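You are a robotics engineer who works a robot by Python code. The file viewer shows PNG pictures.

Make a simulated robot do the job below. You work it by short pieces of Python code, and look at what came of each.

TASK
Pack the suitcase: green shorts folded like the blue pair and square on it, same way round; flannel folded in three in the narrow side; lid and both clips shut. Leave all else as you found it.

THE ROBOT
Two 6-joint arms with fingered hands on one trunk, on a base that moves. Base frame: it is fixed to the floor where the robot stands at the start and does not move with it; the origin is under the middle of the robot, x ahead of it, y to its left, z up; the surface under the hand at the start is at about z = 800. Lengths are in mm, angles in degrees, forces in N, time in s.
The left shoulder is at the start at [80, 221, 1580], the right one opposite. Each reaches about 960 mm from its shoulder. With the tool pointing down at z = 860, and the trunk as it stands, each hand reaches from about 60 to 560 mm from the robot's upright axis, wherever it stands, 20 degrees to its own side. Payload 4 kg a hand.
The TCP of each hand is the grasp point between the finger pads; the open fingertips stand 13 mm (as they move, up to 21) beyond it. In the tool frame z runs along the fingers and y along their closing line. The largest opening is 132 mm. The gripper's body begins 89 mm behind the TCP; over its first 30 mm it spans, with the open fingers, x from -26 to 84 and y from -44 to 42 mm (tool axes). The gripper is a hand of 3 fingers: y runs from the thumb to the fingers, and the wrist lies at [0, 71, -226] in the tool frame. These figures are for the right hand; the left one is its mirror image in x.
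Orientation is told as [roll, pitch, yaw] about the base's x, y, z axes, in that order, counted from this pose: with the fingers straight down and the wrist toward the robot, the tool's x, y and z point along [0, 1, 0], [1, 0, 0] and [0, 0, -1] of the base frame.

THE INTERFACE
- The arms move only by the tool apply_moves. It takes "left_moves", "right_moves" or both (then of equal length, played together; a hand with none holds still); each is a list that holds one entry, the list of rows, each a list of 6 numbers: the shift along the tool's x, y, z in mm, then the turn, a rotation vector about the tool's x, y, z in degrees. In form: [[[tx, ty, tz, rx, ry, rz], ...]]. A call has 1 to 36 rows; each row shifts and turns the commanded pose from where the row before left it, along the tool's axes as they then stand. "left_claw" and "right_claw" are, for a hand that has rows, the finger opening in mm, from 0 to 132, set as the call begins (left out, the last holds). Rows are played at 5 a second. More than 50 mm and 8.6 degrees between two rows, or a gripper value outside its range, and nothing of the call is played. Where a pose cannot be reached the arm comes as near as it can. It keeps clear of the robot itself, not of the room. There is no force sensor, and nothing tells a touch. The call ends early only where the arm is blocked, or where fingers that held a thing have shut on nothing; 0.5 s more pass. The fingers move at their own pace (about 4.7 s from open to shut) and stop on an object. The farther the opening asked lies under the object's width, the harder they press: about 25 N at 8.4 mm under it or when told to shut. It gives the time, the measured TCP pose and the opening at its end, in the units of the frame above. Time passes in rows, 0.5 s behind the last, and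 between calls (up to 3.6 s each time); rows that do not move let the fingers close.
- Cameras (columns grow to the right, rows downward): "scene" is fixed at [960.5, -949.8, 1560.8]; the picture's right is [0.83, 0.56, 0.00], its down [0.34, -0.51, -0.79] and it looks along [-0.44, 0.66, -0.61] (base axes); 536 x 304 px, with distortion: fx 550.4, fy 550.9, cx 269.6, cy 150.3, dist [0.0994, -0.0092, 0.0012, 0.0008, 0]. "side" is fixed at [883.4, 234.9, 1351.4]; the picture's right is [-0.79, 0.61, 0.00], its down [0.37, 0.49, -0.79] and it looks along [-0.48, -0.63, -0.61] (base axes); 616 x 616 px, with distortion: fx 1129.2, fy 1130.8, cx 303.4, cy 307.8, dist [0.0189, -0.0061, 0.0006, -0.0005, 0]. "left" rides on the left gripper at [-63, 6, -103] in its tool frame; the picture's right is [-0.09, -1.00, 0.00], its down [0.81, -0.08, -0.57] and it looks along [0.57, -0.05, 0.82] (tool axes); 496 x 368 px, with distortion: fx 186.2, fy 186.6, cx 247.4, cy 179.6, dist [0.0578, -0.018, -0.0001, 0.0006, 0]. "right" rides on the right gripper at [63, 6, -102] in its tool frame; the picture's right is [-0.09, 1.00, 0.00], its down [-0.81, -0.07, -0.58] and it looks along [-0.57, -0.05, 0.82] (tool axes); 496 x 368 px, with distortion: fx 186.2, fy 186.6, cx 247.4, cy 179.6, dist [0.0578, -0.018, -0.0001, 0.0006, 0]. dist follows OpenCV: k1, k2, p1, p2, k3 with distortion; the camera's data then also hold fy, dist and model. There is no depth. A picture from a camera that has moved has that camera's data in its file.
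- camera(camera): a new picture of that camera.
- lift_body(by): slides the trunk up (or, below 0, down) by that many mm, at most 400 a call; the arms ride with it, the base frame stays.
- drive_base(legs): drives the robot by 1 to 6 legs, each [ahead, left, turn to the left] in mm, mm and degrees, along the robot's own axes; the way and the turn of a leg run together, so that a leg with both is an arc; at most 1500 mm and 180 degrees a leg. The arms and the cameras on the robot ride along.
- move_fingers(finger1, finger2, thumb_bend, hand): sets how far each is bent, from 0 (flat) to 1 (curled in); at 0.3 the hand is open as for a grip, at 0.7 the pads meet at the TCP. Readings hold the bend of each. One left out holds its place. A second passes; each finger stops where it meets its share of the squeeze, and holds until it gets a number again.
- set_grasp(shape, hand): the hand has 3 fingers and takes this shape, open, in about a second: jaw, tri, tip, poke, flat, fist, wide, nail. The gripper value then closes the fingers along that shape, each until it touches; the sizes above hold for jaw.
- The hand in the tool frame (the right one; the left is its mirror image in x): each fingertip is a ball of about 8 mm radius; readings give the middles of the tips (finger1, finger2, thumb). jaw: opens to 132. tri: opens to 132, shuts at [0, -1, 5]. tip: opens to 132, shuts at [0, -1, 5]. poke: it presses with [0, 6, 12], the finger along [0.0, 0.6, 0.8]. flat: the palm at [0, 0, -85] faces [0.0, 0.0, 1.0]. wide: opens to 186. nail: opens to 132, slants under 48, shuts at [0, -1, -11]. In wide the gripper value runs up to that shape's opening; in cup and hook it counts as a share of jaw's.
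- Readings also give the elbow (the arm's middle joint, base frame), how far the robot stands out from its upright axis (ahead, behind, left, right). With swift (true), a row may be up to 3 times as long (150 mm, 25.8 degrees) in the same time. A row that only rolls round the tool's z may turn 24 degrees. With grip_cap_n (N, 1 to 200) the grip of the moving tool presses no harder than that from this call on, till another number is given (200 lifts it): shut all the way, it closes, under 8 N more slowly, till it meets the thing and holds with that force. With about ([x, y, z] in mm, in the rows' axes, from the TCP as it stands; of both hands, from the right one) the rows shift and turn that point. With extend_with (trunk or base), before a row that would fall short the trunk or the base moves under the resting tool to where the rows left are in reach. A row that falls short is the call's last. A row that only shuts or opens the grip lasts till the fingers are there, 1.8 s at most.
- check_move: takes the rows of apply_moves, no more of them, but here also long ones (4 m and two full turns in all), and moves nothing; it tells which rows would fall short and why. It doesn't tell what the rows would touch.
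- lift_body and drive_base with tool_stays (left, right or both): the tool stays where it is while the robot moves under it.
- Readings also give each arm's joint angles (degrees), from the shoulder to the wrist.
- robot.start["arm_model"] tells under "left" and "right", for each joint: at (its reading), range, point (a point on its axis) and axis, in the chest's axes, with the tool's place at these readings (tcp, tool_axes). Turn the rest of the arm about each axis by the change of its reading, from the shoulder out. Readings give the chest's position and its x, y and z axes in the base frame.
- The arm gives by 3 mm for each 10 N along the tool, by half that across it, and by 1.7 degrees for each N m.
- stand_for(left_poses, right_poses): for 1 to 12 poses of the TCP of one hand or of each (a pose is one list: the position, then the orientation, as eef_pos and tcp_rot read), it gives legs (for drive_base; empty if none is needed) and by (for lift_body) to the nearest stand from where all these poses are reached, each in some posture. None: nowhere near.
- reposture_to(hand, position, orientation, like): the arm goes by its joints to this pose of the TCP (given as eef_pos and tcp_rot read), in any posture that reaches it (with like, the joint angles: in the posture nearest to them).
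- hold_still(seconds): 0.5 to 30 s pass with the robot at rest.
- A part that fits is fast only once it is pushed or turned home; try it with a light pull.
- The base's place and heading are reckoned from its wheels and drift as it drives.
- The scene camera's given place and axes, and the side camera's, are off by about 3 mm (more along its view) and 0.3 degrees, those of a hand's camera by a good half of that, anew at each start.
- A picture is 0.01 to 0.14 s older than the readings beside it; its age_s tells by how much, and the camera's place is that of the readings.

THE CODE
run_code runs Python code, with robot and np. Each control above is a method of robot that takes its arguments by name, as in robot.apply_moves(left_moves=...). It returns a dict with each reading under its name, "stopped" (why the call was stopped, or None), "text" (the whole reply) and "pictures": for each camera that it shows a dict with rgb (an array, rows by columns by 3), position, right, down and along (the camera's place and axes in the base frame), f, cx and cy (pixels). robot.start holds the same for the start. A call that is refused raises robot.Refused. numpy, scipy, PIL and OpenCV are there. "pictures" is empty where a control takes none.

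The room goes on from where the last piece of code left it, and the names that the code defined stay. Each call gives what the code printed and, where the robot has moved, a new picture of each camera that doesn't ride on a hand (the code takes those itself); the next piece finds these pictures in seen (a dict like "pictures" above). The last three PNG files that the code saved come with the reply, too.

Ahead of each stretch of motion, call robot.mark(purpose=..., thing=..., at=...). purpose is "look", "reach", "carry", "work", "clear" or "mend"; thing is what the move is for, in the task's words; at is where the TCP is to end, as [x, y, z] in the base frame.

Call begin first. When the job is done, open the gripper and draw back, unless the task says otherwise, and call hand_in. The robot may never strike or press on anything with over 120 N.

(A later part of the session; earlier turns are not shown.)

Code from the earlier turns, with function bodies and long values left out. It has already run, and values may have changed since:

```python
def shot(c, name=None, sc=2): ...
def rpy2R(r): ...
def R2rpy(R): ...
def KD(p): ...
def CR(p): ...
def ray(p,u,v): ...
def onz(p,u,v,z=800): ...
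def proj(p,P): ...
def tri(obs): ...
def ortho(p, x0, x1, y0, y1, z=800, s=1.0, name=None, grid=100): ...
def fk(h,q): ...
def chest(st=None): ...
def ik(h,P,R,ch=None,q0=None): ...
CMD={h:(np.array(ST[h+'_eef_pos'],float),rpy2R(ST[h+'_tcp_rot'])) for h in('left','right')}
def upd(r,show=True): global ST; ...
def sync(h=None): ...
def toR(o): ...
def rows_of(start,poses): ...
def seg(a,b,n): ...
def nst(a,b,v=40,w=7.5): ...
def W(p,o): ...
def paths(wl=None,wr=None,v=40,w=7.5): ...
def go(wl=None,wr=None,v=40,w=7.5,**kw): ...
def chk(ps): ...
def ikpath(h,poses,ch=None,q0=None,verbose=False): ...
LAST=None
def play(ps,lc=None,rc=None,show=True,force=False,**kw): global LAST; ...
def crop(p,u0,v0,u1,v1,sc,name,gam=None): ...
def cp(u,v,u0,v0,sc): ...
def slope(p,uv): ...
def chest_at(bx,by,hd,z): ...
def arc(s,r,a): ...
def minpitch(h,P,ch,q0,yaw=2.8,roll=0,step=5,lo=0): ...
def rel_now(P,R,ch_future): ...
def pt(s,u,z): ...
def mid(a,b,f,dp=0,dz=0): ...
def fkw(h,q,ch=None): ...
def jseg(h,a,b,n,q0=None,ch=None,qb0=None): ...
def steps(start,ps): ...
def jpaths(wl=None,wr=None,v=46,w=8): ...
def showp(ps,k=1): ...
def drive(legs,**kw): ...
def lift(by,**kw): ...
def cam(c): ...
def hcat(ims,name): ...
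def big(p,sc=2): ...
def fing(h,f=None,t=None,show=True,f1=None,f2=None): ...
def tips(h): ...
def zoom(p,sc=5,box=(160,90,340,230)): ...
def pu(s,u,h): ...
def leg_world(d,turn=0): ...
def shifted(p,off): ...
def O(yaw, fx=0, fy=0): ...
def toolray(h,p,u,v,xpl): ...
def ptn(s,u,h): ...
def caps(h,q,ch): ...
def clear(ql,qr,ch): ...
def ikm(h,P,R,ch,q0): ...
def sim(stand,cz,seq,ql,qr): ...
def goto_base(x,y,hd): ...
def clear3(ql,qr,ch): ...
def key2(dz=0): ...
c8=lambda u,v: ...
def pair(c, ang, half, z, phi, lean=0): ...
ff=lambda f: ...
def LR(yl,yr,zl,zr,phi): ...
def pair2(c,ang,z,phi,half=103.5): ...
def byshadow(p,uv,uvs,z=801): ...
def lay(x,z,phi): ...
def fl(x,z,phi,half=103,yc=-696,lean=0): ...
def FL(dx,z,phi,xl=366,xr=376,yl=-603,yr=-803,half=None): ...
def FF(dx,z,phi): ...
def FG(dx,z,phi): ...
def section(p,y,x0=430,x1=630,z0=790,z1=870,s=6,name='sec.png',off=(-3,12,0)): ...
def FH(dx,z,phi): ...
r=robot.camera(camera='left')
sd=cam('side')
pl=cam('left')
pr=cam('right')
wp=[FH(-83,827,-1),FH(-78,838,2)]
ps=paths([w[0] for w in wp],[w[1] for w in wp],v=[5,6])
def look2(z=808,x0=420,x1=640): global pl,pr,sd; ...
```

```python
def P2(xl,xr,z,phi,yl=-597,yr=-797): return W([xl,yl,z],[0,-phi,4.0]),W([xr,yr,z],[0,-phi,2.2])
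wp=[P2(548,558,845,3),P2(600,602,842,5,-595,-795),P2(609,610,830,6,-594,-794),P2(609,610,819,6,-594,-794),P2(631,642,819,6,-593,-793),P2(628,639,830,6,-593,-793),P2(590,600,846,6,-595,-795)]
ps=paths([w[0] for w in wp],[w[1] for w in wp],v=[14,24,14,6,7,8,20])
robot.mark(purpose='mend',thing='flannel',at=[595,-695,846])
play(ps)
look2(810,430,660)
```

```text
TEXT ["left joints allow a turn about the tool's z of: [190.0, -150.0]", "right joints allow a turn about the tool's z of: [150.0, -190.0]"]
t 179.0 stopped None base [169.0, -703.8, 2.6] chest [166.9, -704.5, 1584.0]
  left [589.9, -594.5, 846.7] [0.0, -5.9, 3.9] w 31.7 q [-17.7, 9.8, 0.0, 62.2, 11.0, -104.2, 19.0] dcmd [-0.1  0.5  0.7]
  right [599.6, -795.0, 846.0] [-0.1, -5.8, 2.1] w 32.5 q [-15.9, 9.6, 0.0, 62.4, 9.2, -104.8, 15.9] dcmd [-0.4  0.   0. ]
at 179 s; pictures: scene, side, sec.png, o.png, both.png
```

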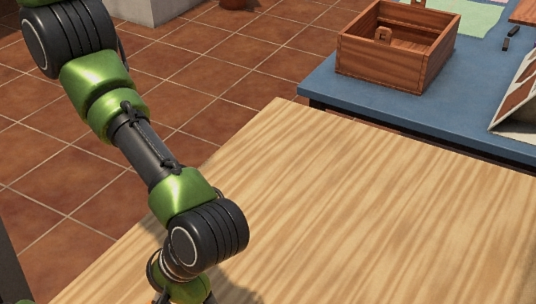

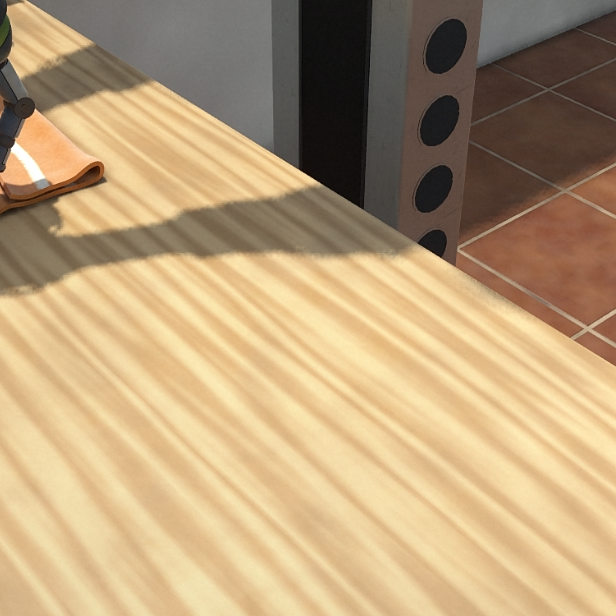

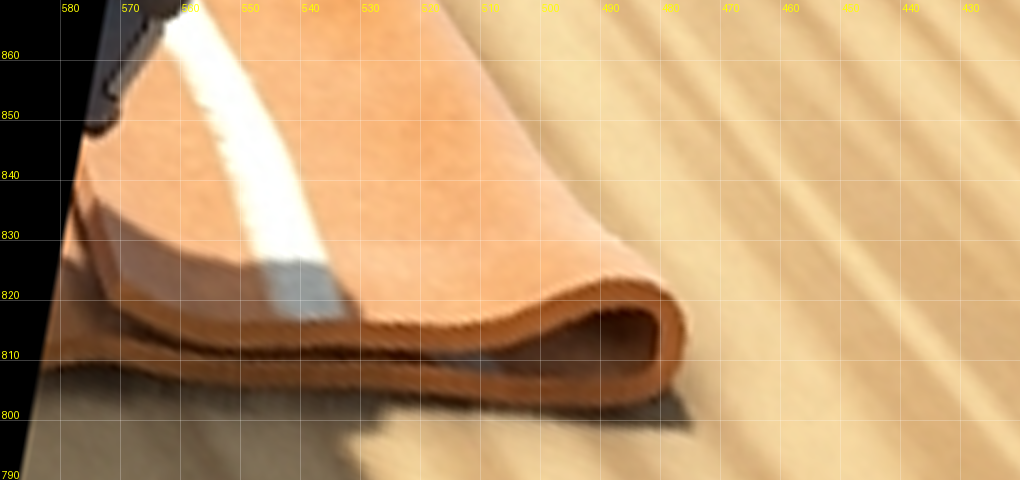

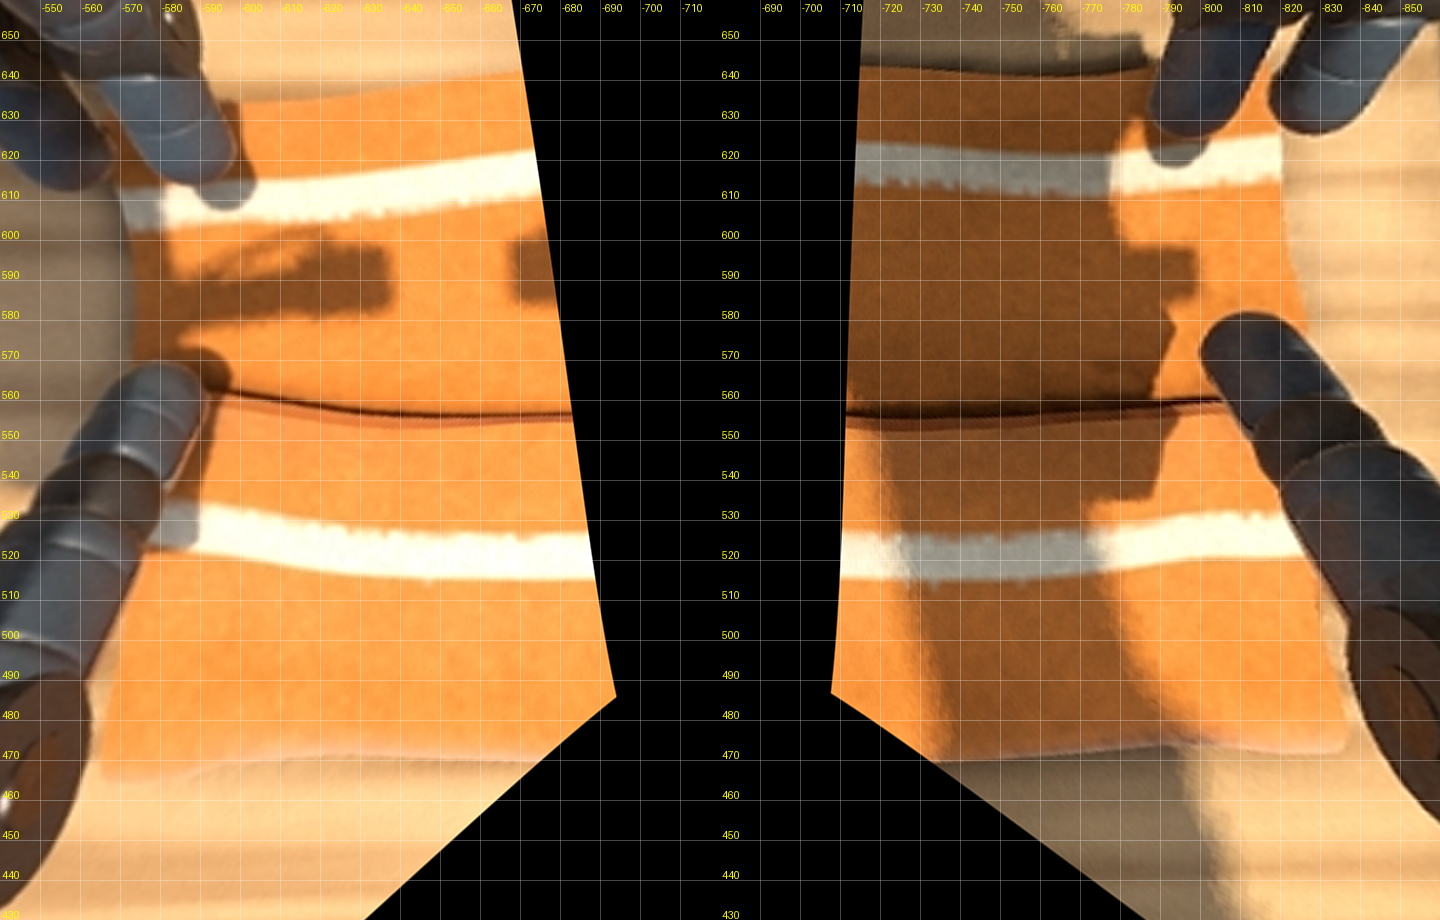

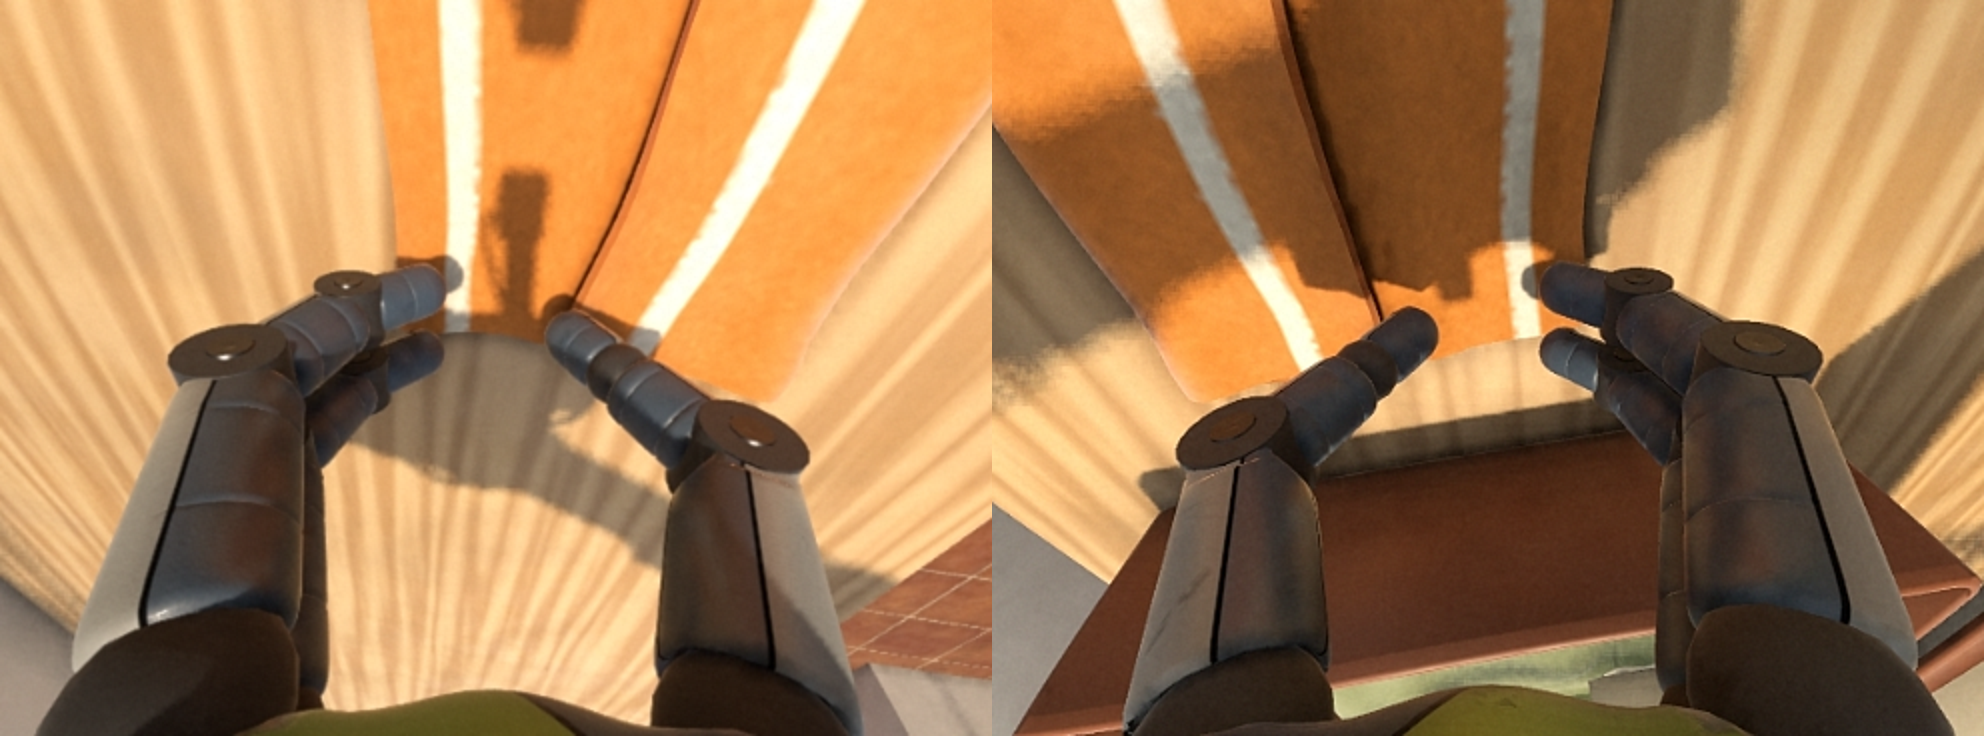

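```python
robot.mark(purpose='mend',thing='flannel',at=[542,-698,822])
wp=[P2(560,558,834,1,-598,-798),P2(558,556,821.5,0,-598,-798)]
ps=paths([w[0] for w in wp],[w[1] for w in wp],v=[16,6])
play(ps)
B=P2(543,541,821.5,0,-599,-799)
ps={'left':seg(CMD['left'],B[0],5)+[B[0]]*2,'right':seg(CMD['right'],B[1],5)+[B[1]]*2}
play(ps,lc=0,rc=0)
for h in ('left','right'): tips(h)
look2(810,430,660)
```

```text
TEXT ["left joints allow a turn about the tool's z of: [200.0, -150.0]", "right joints allow a turn about the tool's z of: [150.0, -190.0]"]
t 181.1 stopped None base [169.0, -703.8, 2.6] chest [167.2, -704.4, 1584.0]
  left [558.6, -598.0, 822.3] [-0.2, -0.3, 3.9] w 31.7 q [-18.3, 11.2, 0.0, 54.7, 13.0, -103.4, 18.5] dcmd [0.6 0.  0.8]
  right [556.1, -798.5, 821.6] [0.1, 0.0, 2.1] w 32.3 q [-16.4, 8.7, 0.0, 57.9, 11.0, -105.0, 15.7] dcmd [ 0.1 -0.5  0.1]
TEXT ["left joints allow a turn about the tool's z of: [200.0, -150.0]", "right joints allow a turn about the tool's z of: [150.0, -190.0]"]
t 183.1 stopped None base [169.0, -703.8, 2.6] chest [166.6, -704.5, 1584.0]
  left [543.4, -599.0, 822.6] [-0.2, -0.2, 3.9] w 0.0 q [-19.0, 8.6, 0.0, 58.2, 13.5, -104.2, 19.4] dcmd [0.4 0.  1.1]
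  right [541.0, -799.0, 822.1] [0.1, 0.0, 2.1] w 0.0 q [-17.0, 6.1, 0.0, 61.3, 11.5, -105.7, 16.4] dcmd [0.  0.  0.6]
left t 183.1 bend [0.71, 0.71, 0.7] w 0.0 tool [[-12.0, 5.2, 5.6], [11.8, 5.1, 5.3], [0.0, -6.9, 4.3]] world [[549.4, -610.6, 817.1], [547.7, -586.9, 817.3], [536.5, -599.5, 818.3]] dcmd [0.4 0.  1.1]
right t 183.1 bend [0.7, 0.7, 0.7] w 0.0 tool [[11.9, 6.0, 6.1], [-12.5, 6.0, 5.8], [0.2, -6.5, 4.9]] world [[546.6, -786.9, 816.0], [547.5, -811.3, 816.3], [534.5, -799.0, 817.2]] dcmd [0.  0.  0.6]
at 183 s; pictures: scene, side, sec.png, o.png, both.png
```

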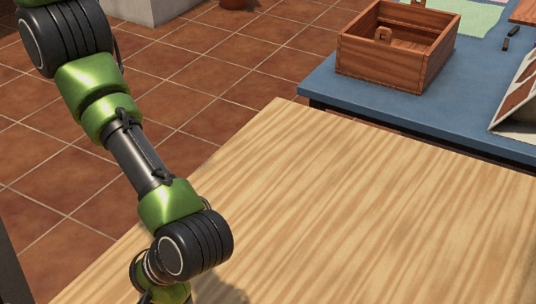

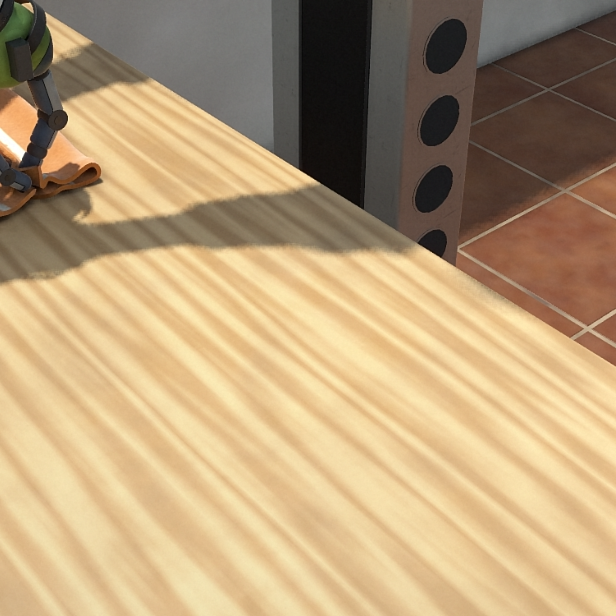

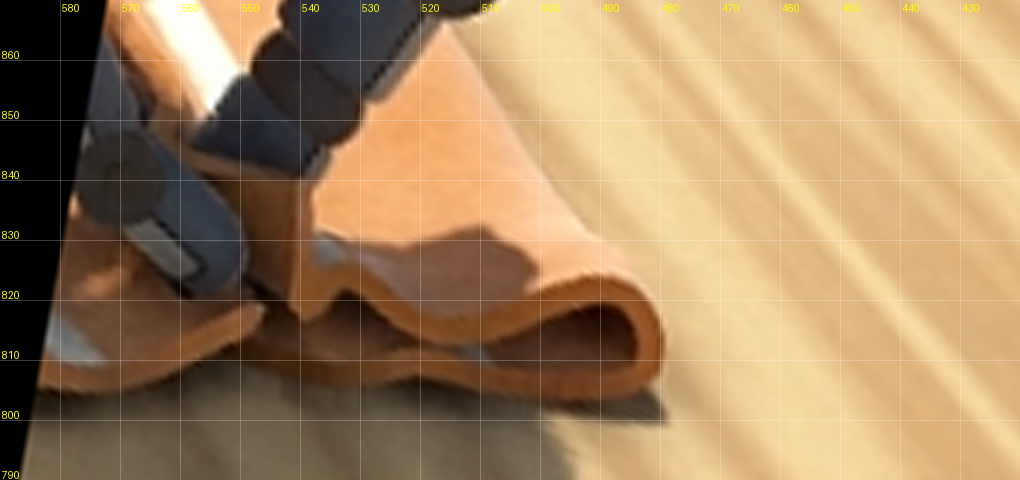

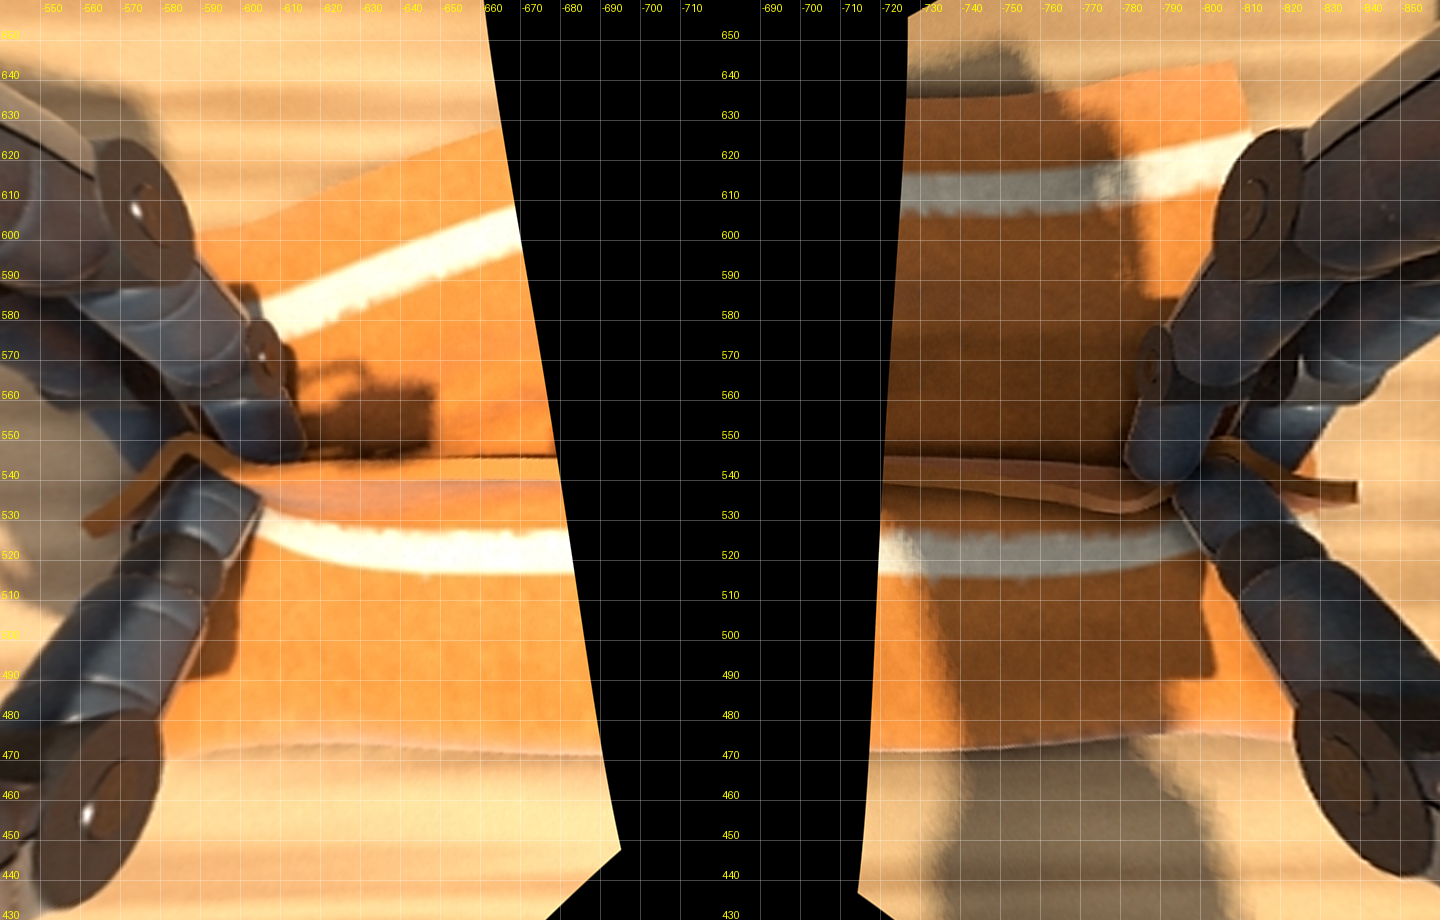

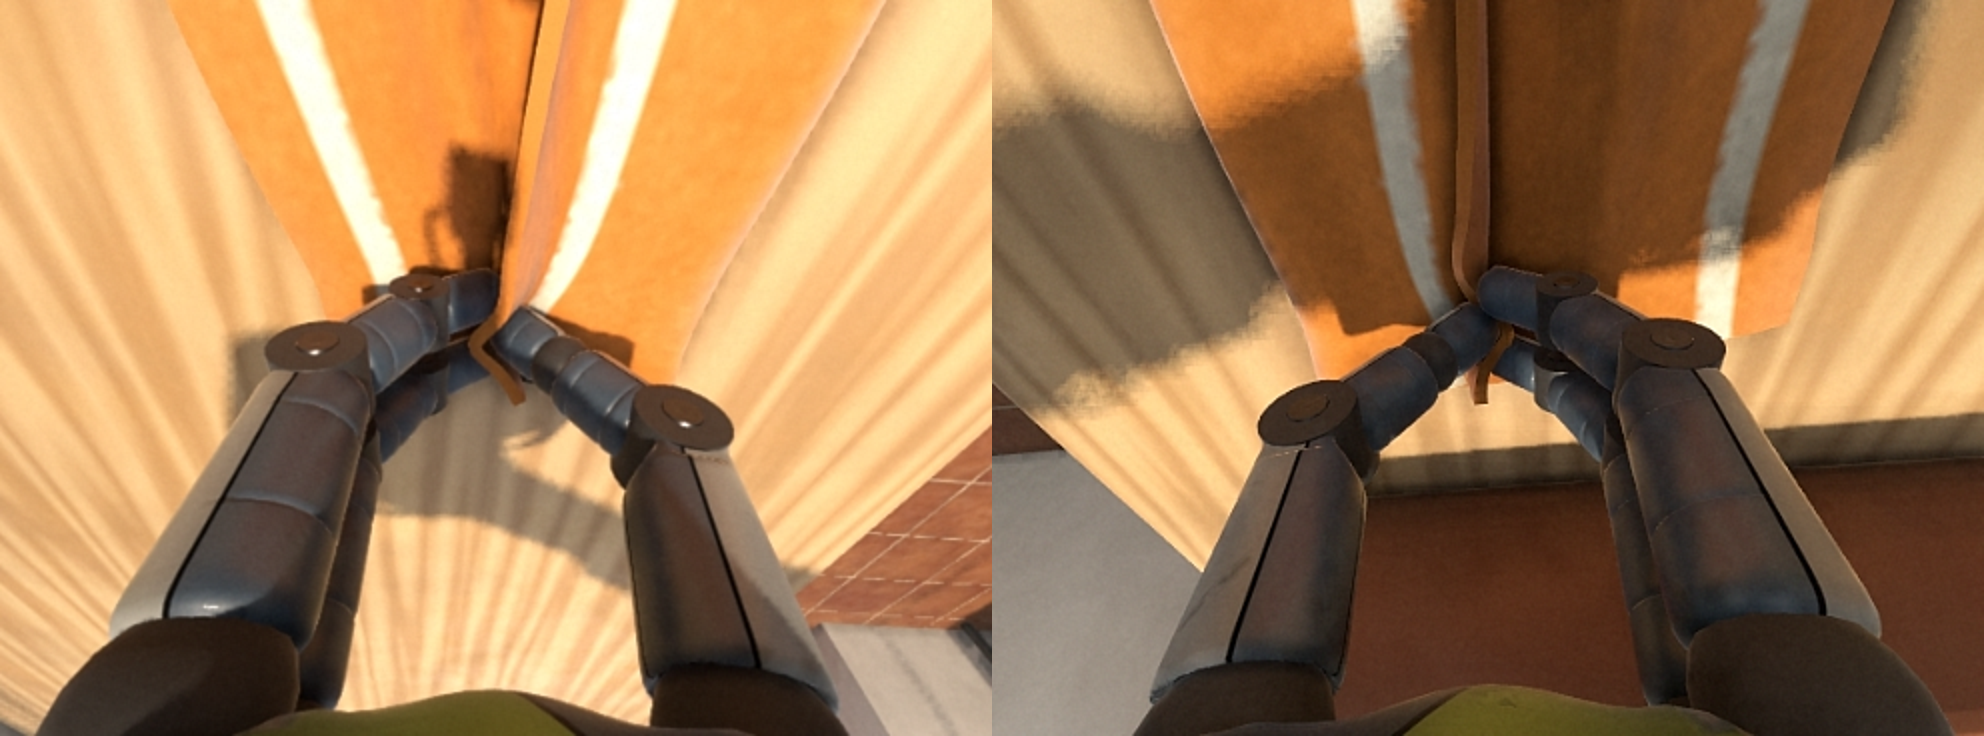

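```python
wp=[P2(541,540,833,3,-599,-799),P2(522,528,833,6,-599,-799)]
ps=paths([w[0] for w in wp],[w[1] for w in wp],v=[6,7])
play(ps)
for h in ('left','right'): tips(h)
look2(808,430,660)
```

```text
TEXT ["left joints allow a turn about the tool's z of: [200.0, -140.0]", "right joints allow a turn about the tool's z of: [140.0, -190.0]"]
t 184.9 stopped None base [169.0, -703.8, 2.6] chest [165.9, -704.6, 1584.0]
  left [522.3, -599.1, 833.0] [-0.1, -6.1, 3.9] w 0.0 q [-21.3, 0.1, 0.0, 71.5, 13.0, -103.0, 22.3] dcmd [ 0.3 -0.1  0. ]
  right [527.8, -799.1, 832.7] [-0.2, -6.2, 2.1] w 0.0 q [-19.1, -1.2, 0.0, 72.9, 10.8, -103.8, 18.9] dcmd [-0.2 -0.1 -0.3]
left t 184.9 bend [0.71, 0.71, 0.7] w 0.0 tool [[-11.9, 5.2, 5.6], [11.8, 5.1, 5.3], [0.6, -7.2, 3.7]] world [[528.9, -610.6, 828.0], [527.1, -587.0, 828.3], [515.5, -599.0, 828.6]] dcmd [ 0.3 -0.1  0. ]
right t 184.9 bend [0.71, 0.71, 0.7] w 0.0 tool [[11.7, 5.2, 5.8], [-11.9, 4.9, 5.7], [-0.2, -4.9, 3.7]] world [[533.2, -787.2, 827.5], [533.7, -810.8, 827.6], [523.3, -799.5, 828.5]] dcmd [-0.2 -0.1 -0.3]
at 185 s; pictures: scene, side, sec.png, o.png, both.png
```

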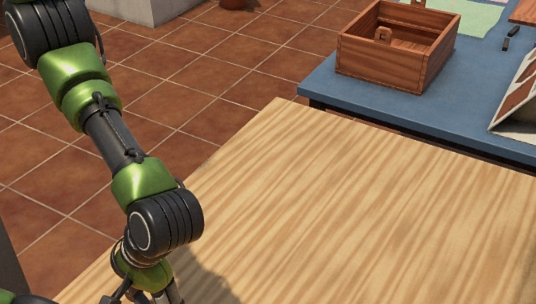

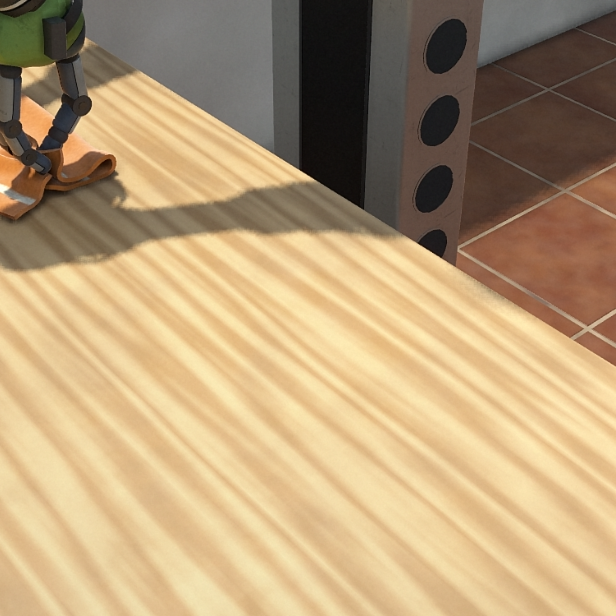

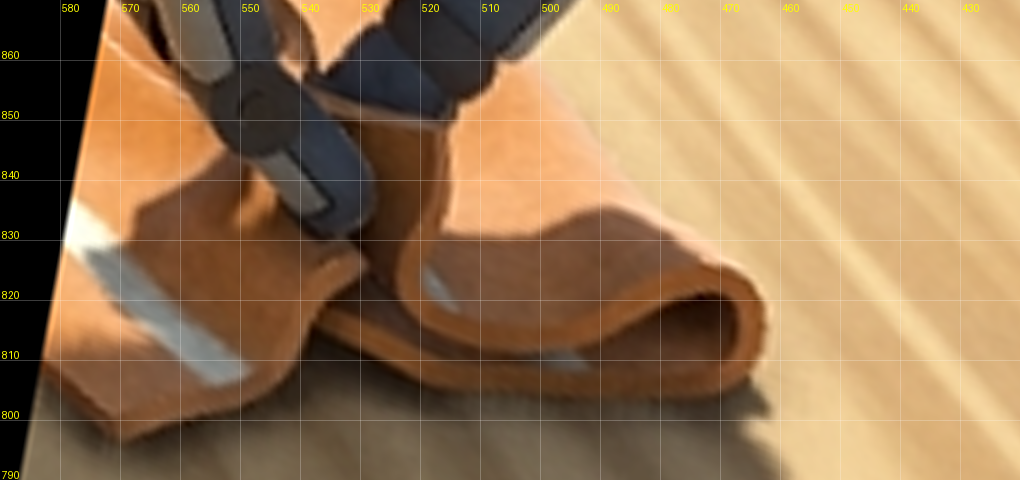

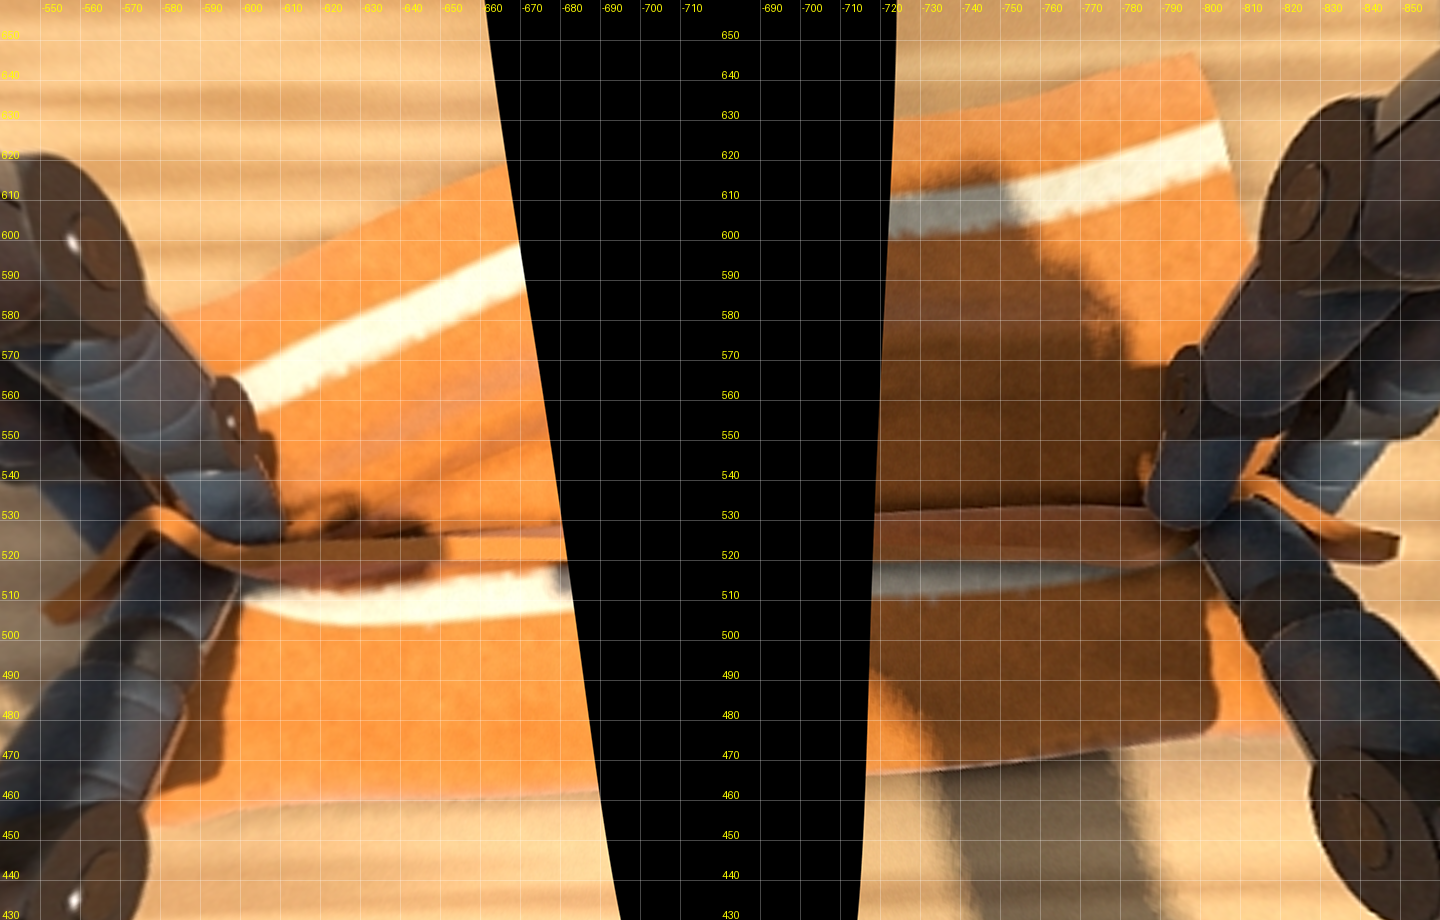

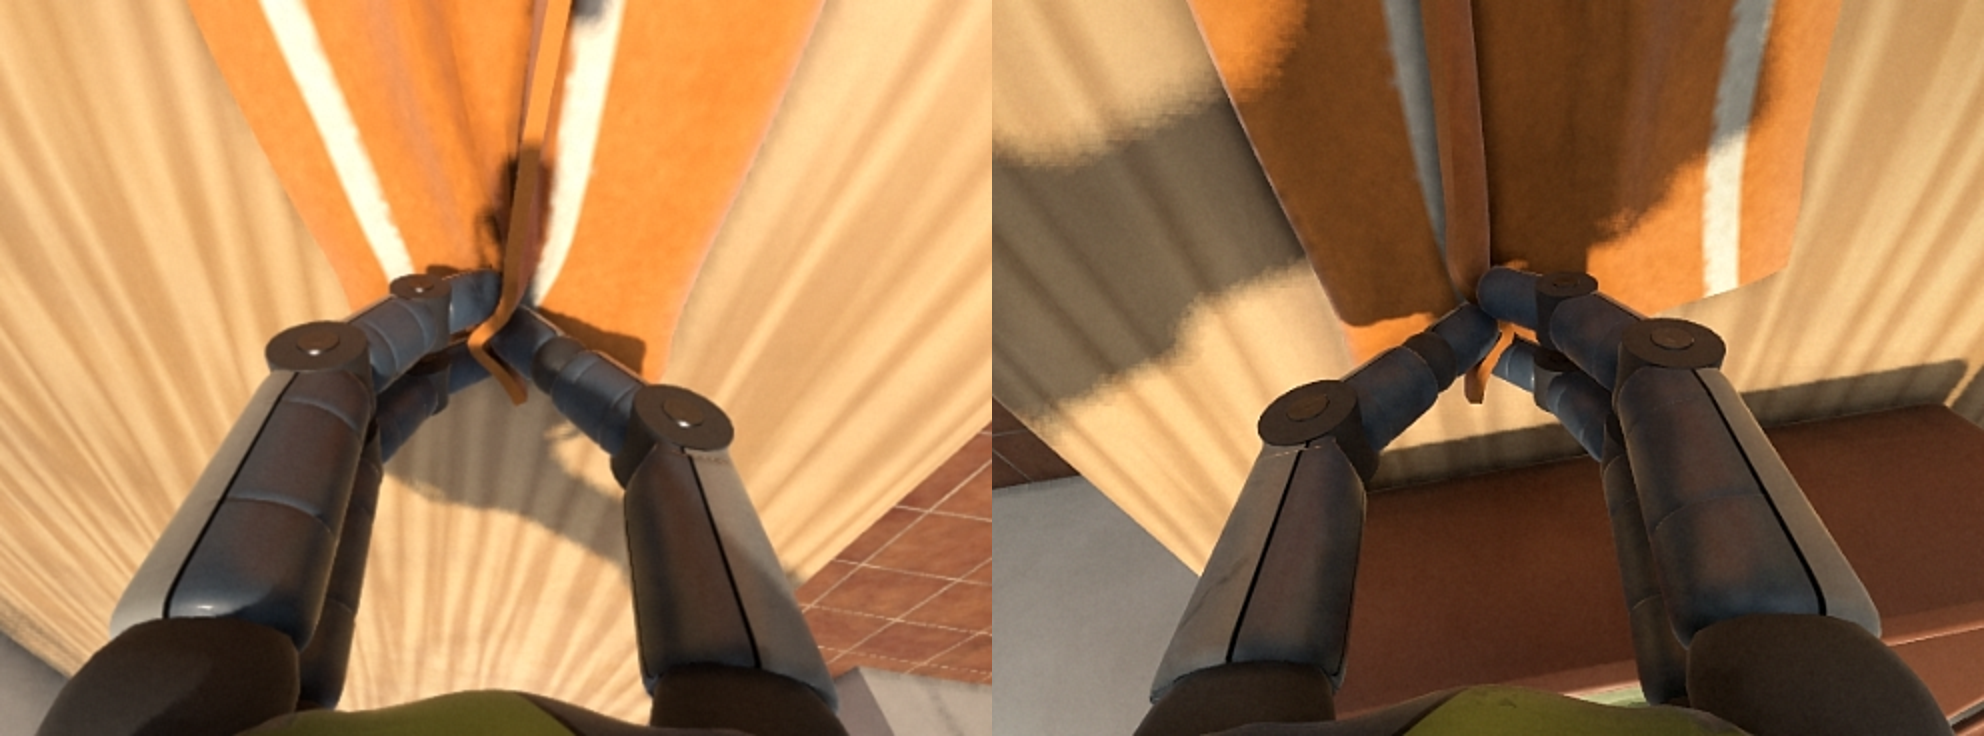

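```python
B=P2(526,528,833,6,-599,-799)
ps={'left':seg(CMD['left'],B[0],3)}
play(ps,lc=16)
tips('left')
look2(808,430,660)
```

```text
TEXT ["left joints allow a turn about the tool's z of: [190.0, -140.0]"]
t 186.1 stopped None base [169.0, -703.8, 2.6] chest [166.3, -704.5, 1584.0]
  left [525.9, -598.7, 833.2] [-0.2, -6.1, 3.9] w 18.8 q [-21.1, 0.6, 0.0, 71.1, 12.9, -103.0, 22.0] dcmd [-0.1  0.3  0.2]
  right [527.9, -798.8, 832.7] [-0.1, -6.2, 2.1] w 0.0 q [-19.1, -1.2, 0.0, 72.9, 10.8, -103.8, 19.0] dcmd [-0.1  0.2 -0.3]
left t 186.1 bend [0.65, 0.65, 0.64] w 18.8 tool [[-11.8, 16.0, 5.4], [12.3, 16.8, 5.6], [-0.1, -18.3, 3.7]] world [[543.1, -609.4, 829.6], [542.3, -585.3, 829.4], [508.1, -600.0, 827.6]] dcmd [-0.1  0.3  0.2]
at 186 s; pictures: scene, side, sec.png, o.png, both.png
```

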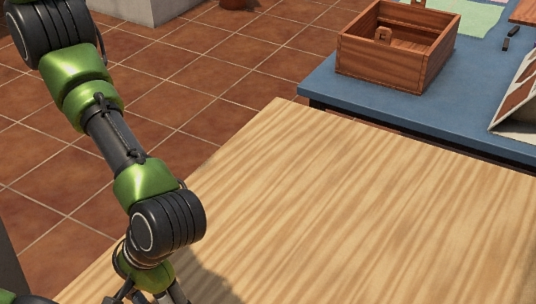

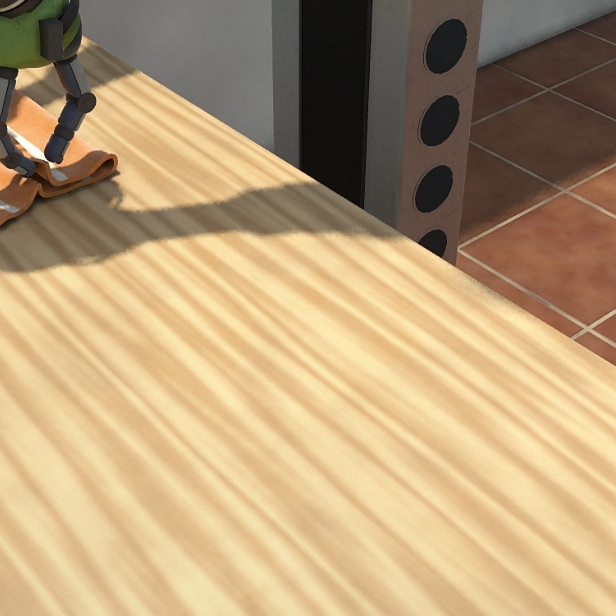

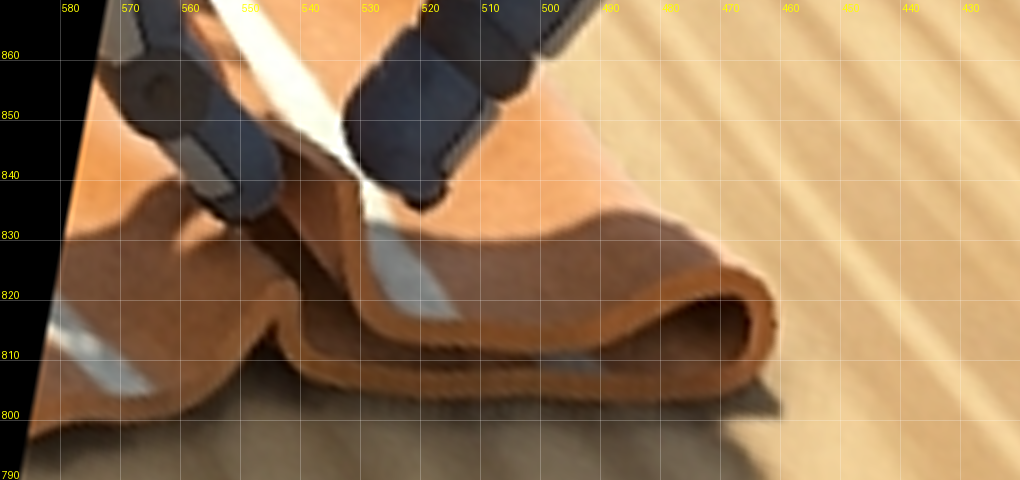

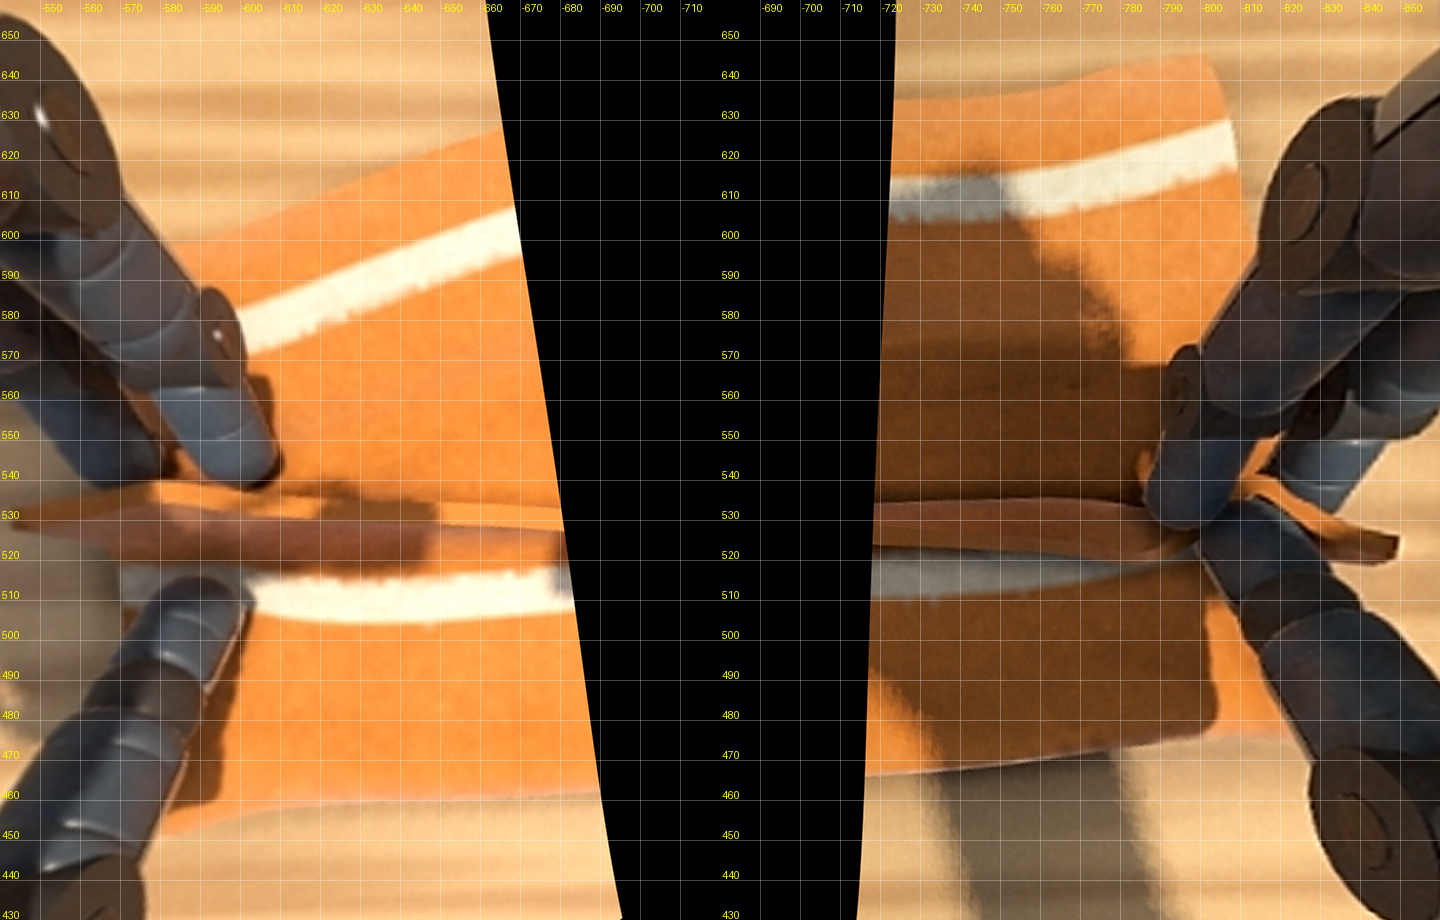

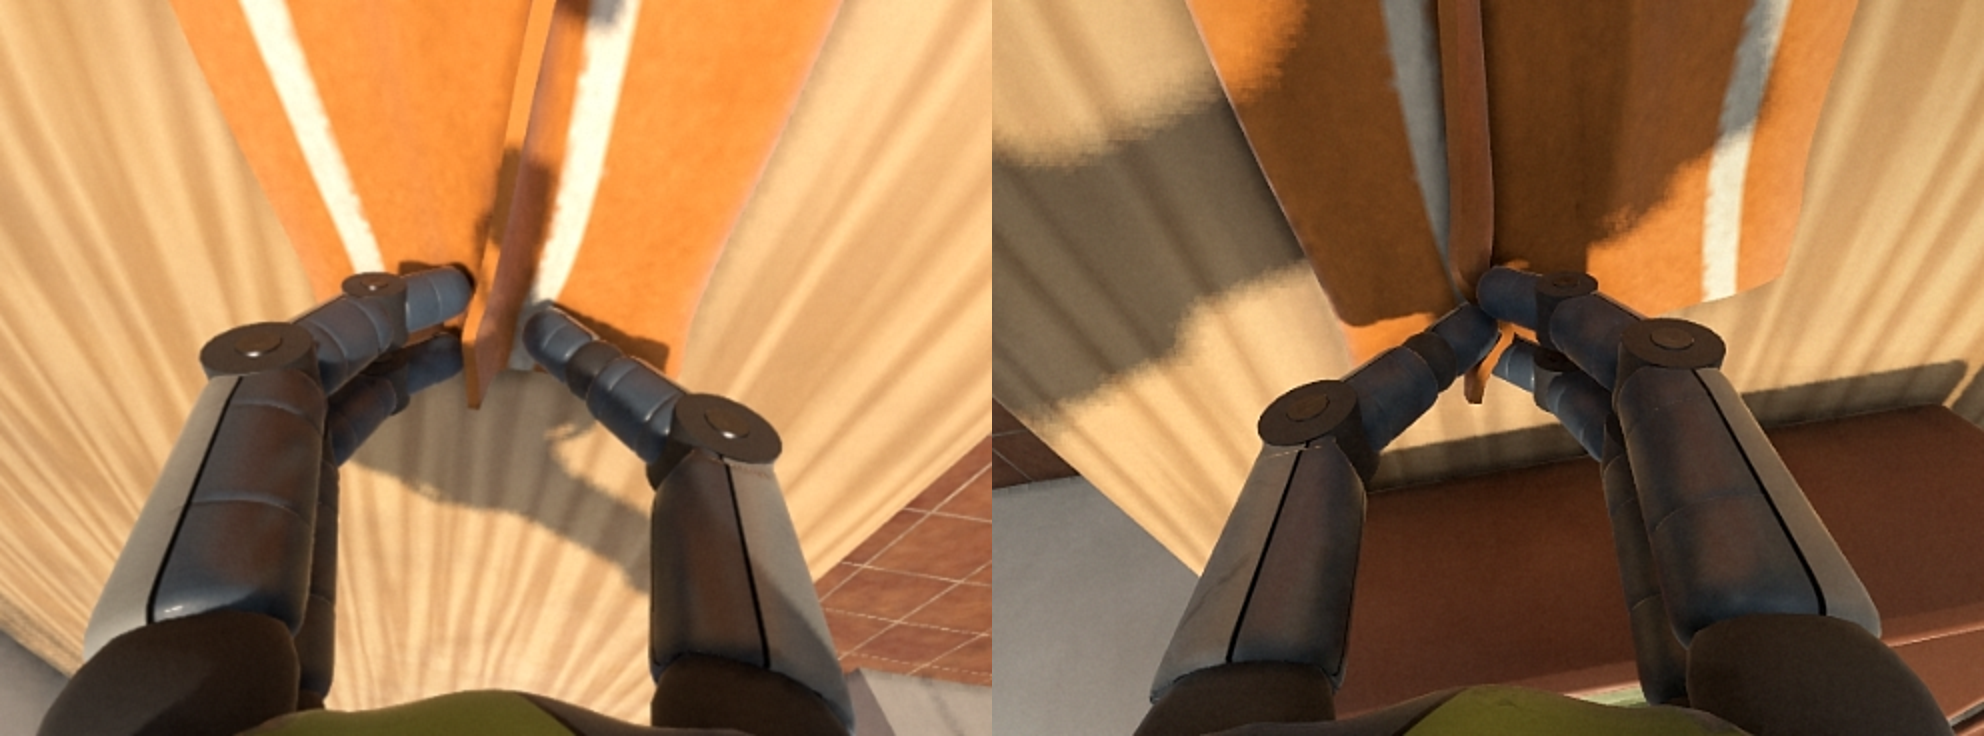

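```python
B=P2(524,528,835,4,-599,-799)
ps={'left':seg(CMD['left'],B[0],2)+[B[0]]*3}
play(ps,lc=0,show=False)
wp=[P2(516,524,848,6,-599,-799),P2(498,516,856,8,-600,-799),P2(500,520,844,7,-600,-799),P2(507,528,834,5,-600,-799)]
ps=paths([w[0] for w in wp],[w[1] for w in wp],v=[8,10,7,7])
play(ps)
for h in ('left','right'): tips(h)
look2(810,430,660)
```

```text
TEXT ["left joints allow a turn about the tool's z of: [200.0, -140.0]"]
TEXT ["left joints allow a turn about the tool's z of: [200.0, -140.0]", "right joints allow a turn about the tool's z of: [140.0, -190.0]"]
t 189.9 stopped None base [169.0, -703.8, 2.6] chest [166.8, -704.5, 1584.0]
  left [507.6, -599.8, 834.6] [0.1, -5.0, 4.0] w 0.0 q [-22.1, -1.5, 0.0, 73.4, 13.8, -104.2, 23.4] dcmd [0.6 0.2 0.6]
  right [528.5, -799.2, 834.3] [0.0, -4.8, 2.1] w 0.0 q [-18.7, -0.3, 0.0, 72.1, 11.1, -105.1, 18.6] dcmd [ 0.5 -0.2  0.3]
left t 189.9 bend [0.71, 0.72, 0.7] w 0.0 tool [[-12.3, 3.9, 6.0], [12.4, 3.9, 4.6], [0.7, -5.8, 4.0]] world [[512.9, -611.8, 828.9], [511.0, -587.1, 830.4], [502.1, -599.5, 830.1]] dcmd [0.6 0.2 0.6]
right t 189.9 bend [0.71, 0.71, 0.7] w 0.0 tool [[11.7, 5.2, 5.8], [-11.9, 4.9, 5.7], [-0.2, -4.9, 3.7]] world [[533.7, -787.3, 829.0], [534.3, -810.9, 829.0], [523.9, -799.6, 830.2]] dcmd [ 0.5 -0.2  0.3]
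at 190 s; pictures: scene, side, sec.png, o.png, both.png
```

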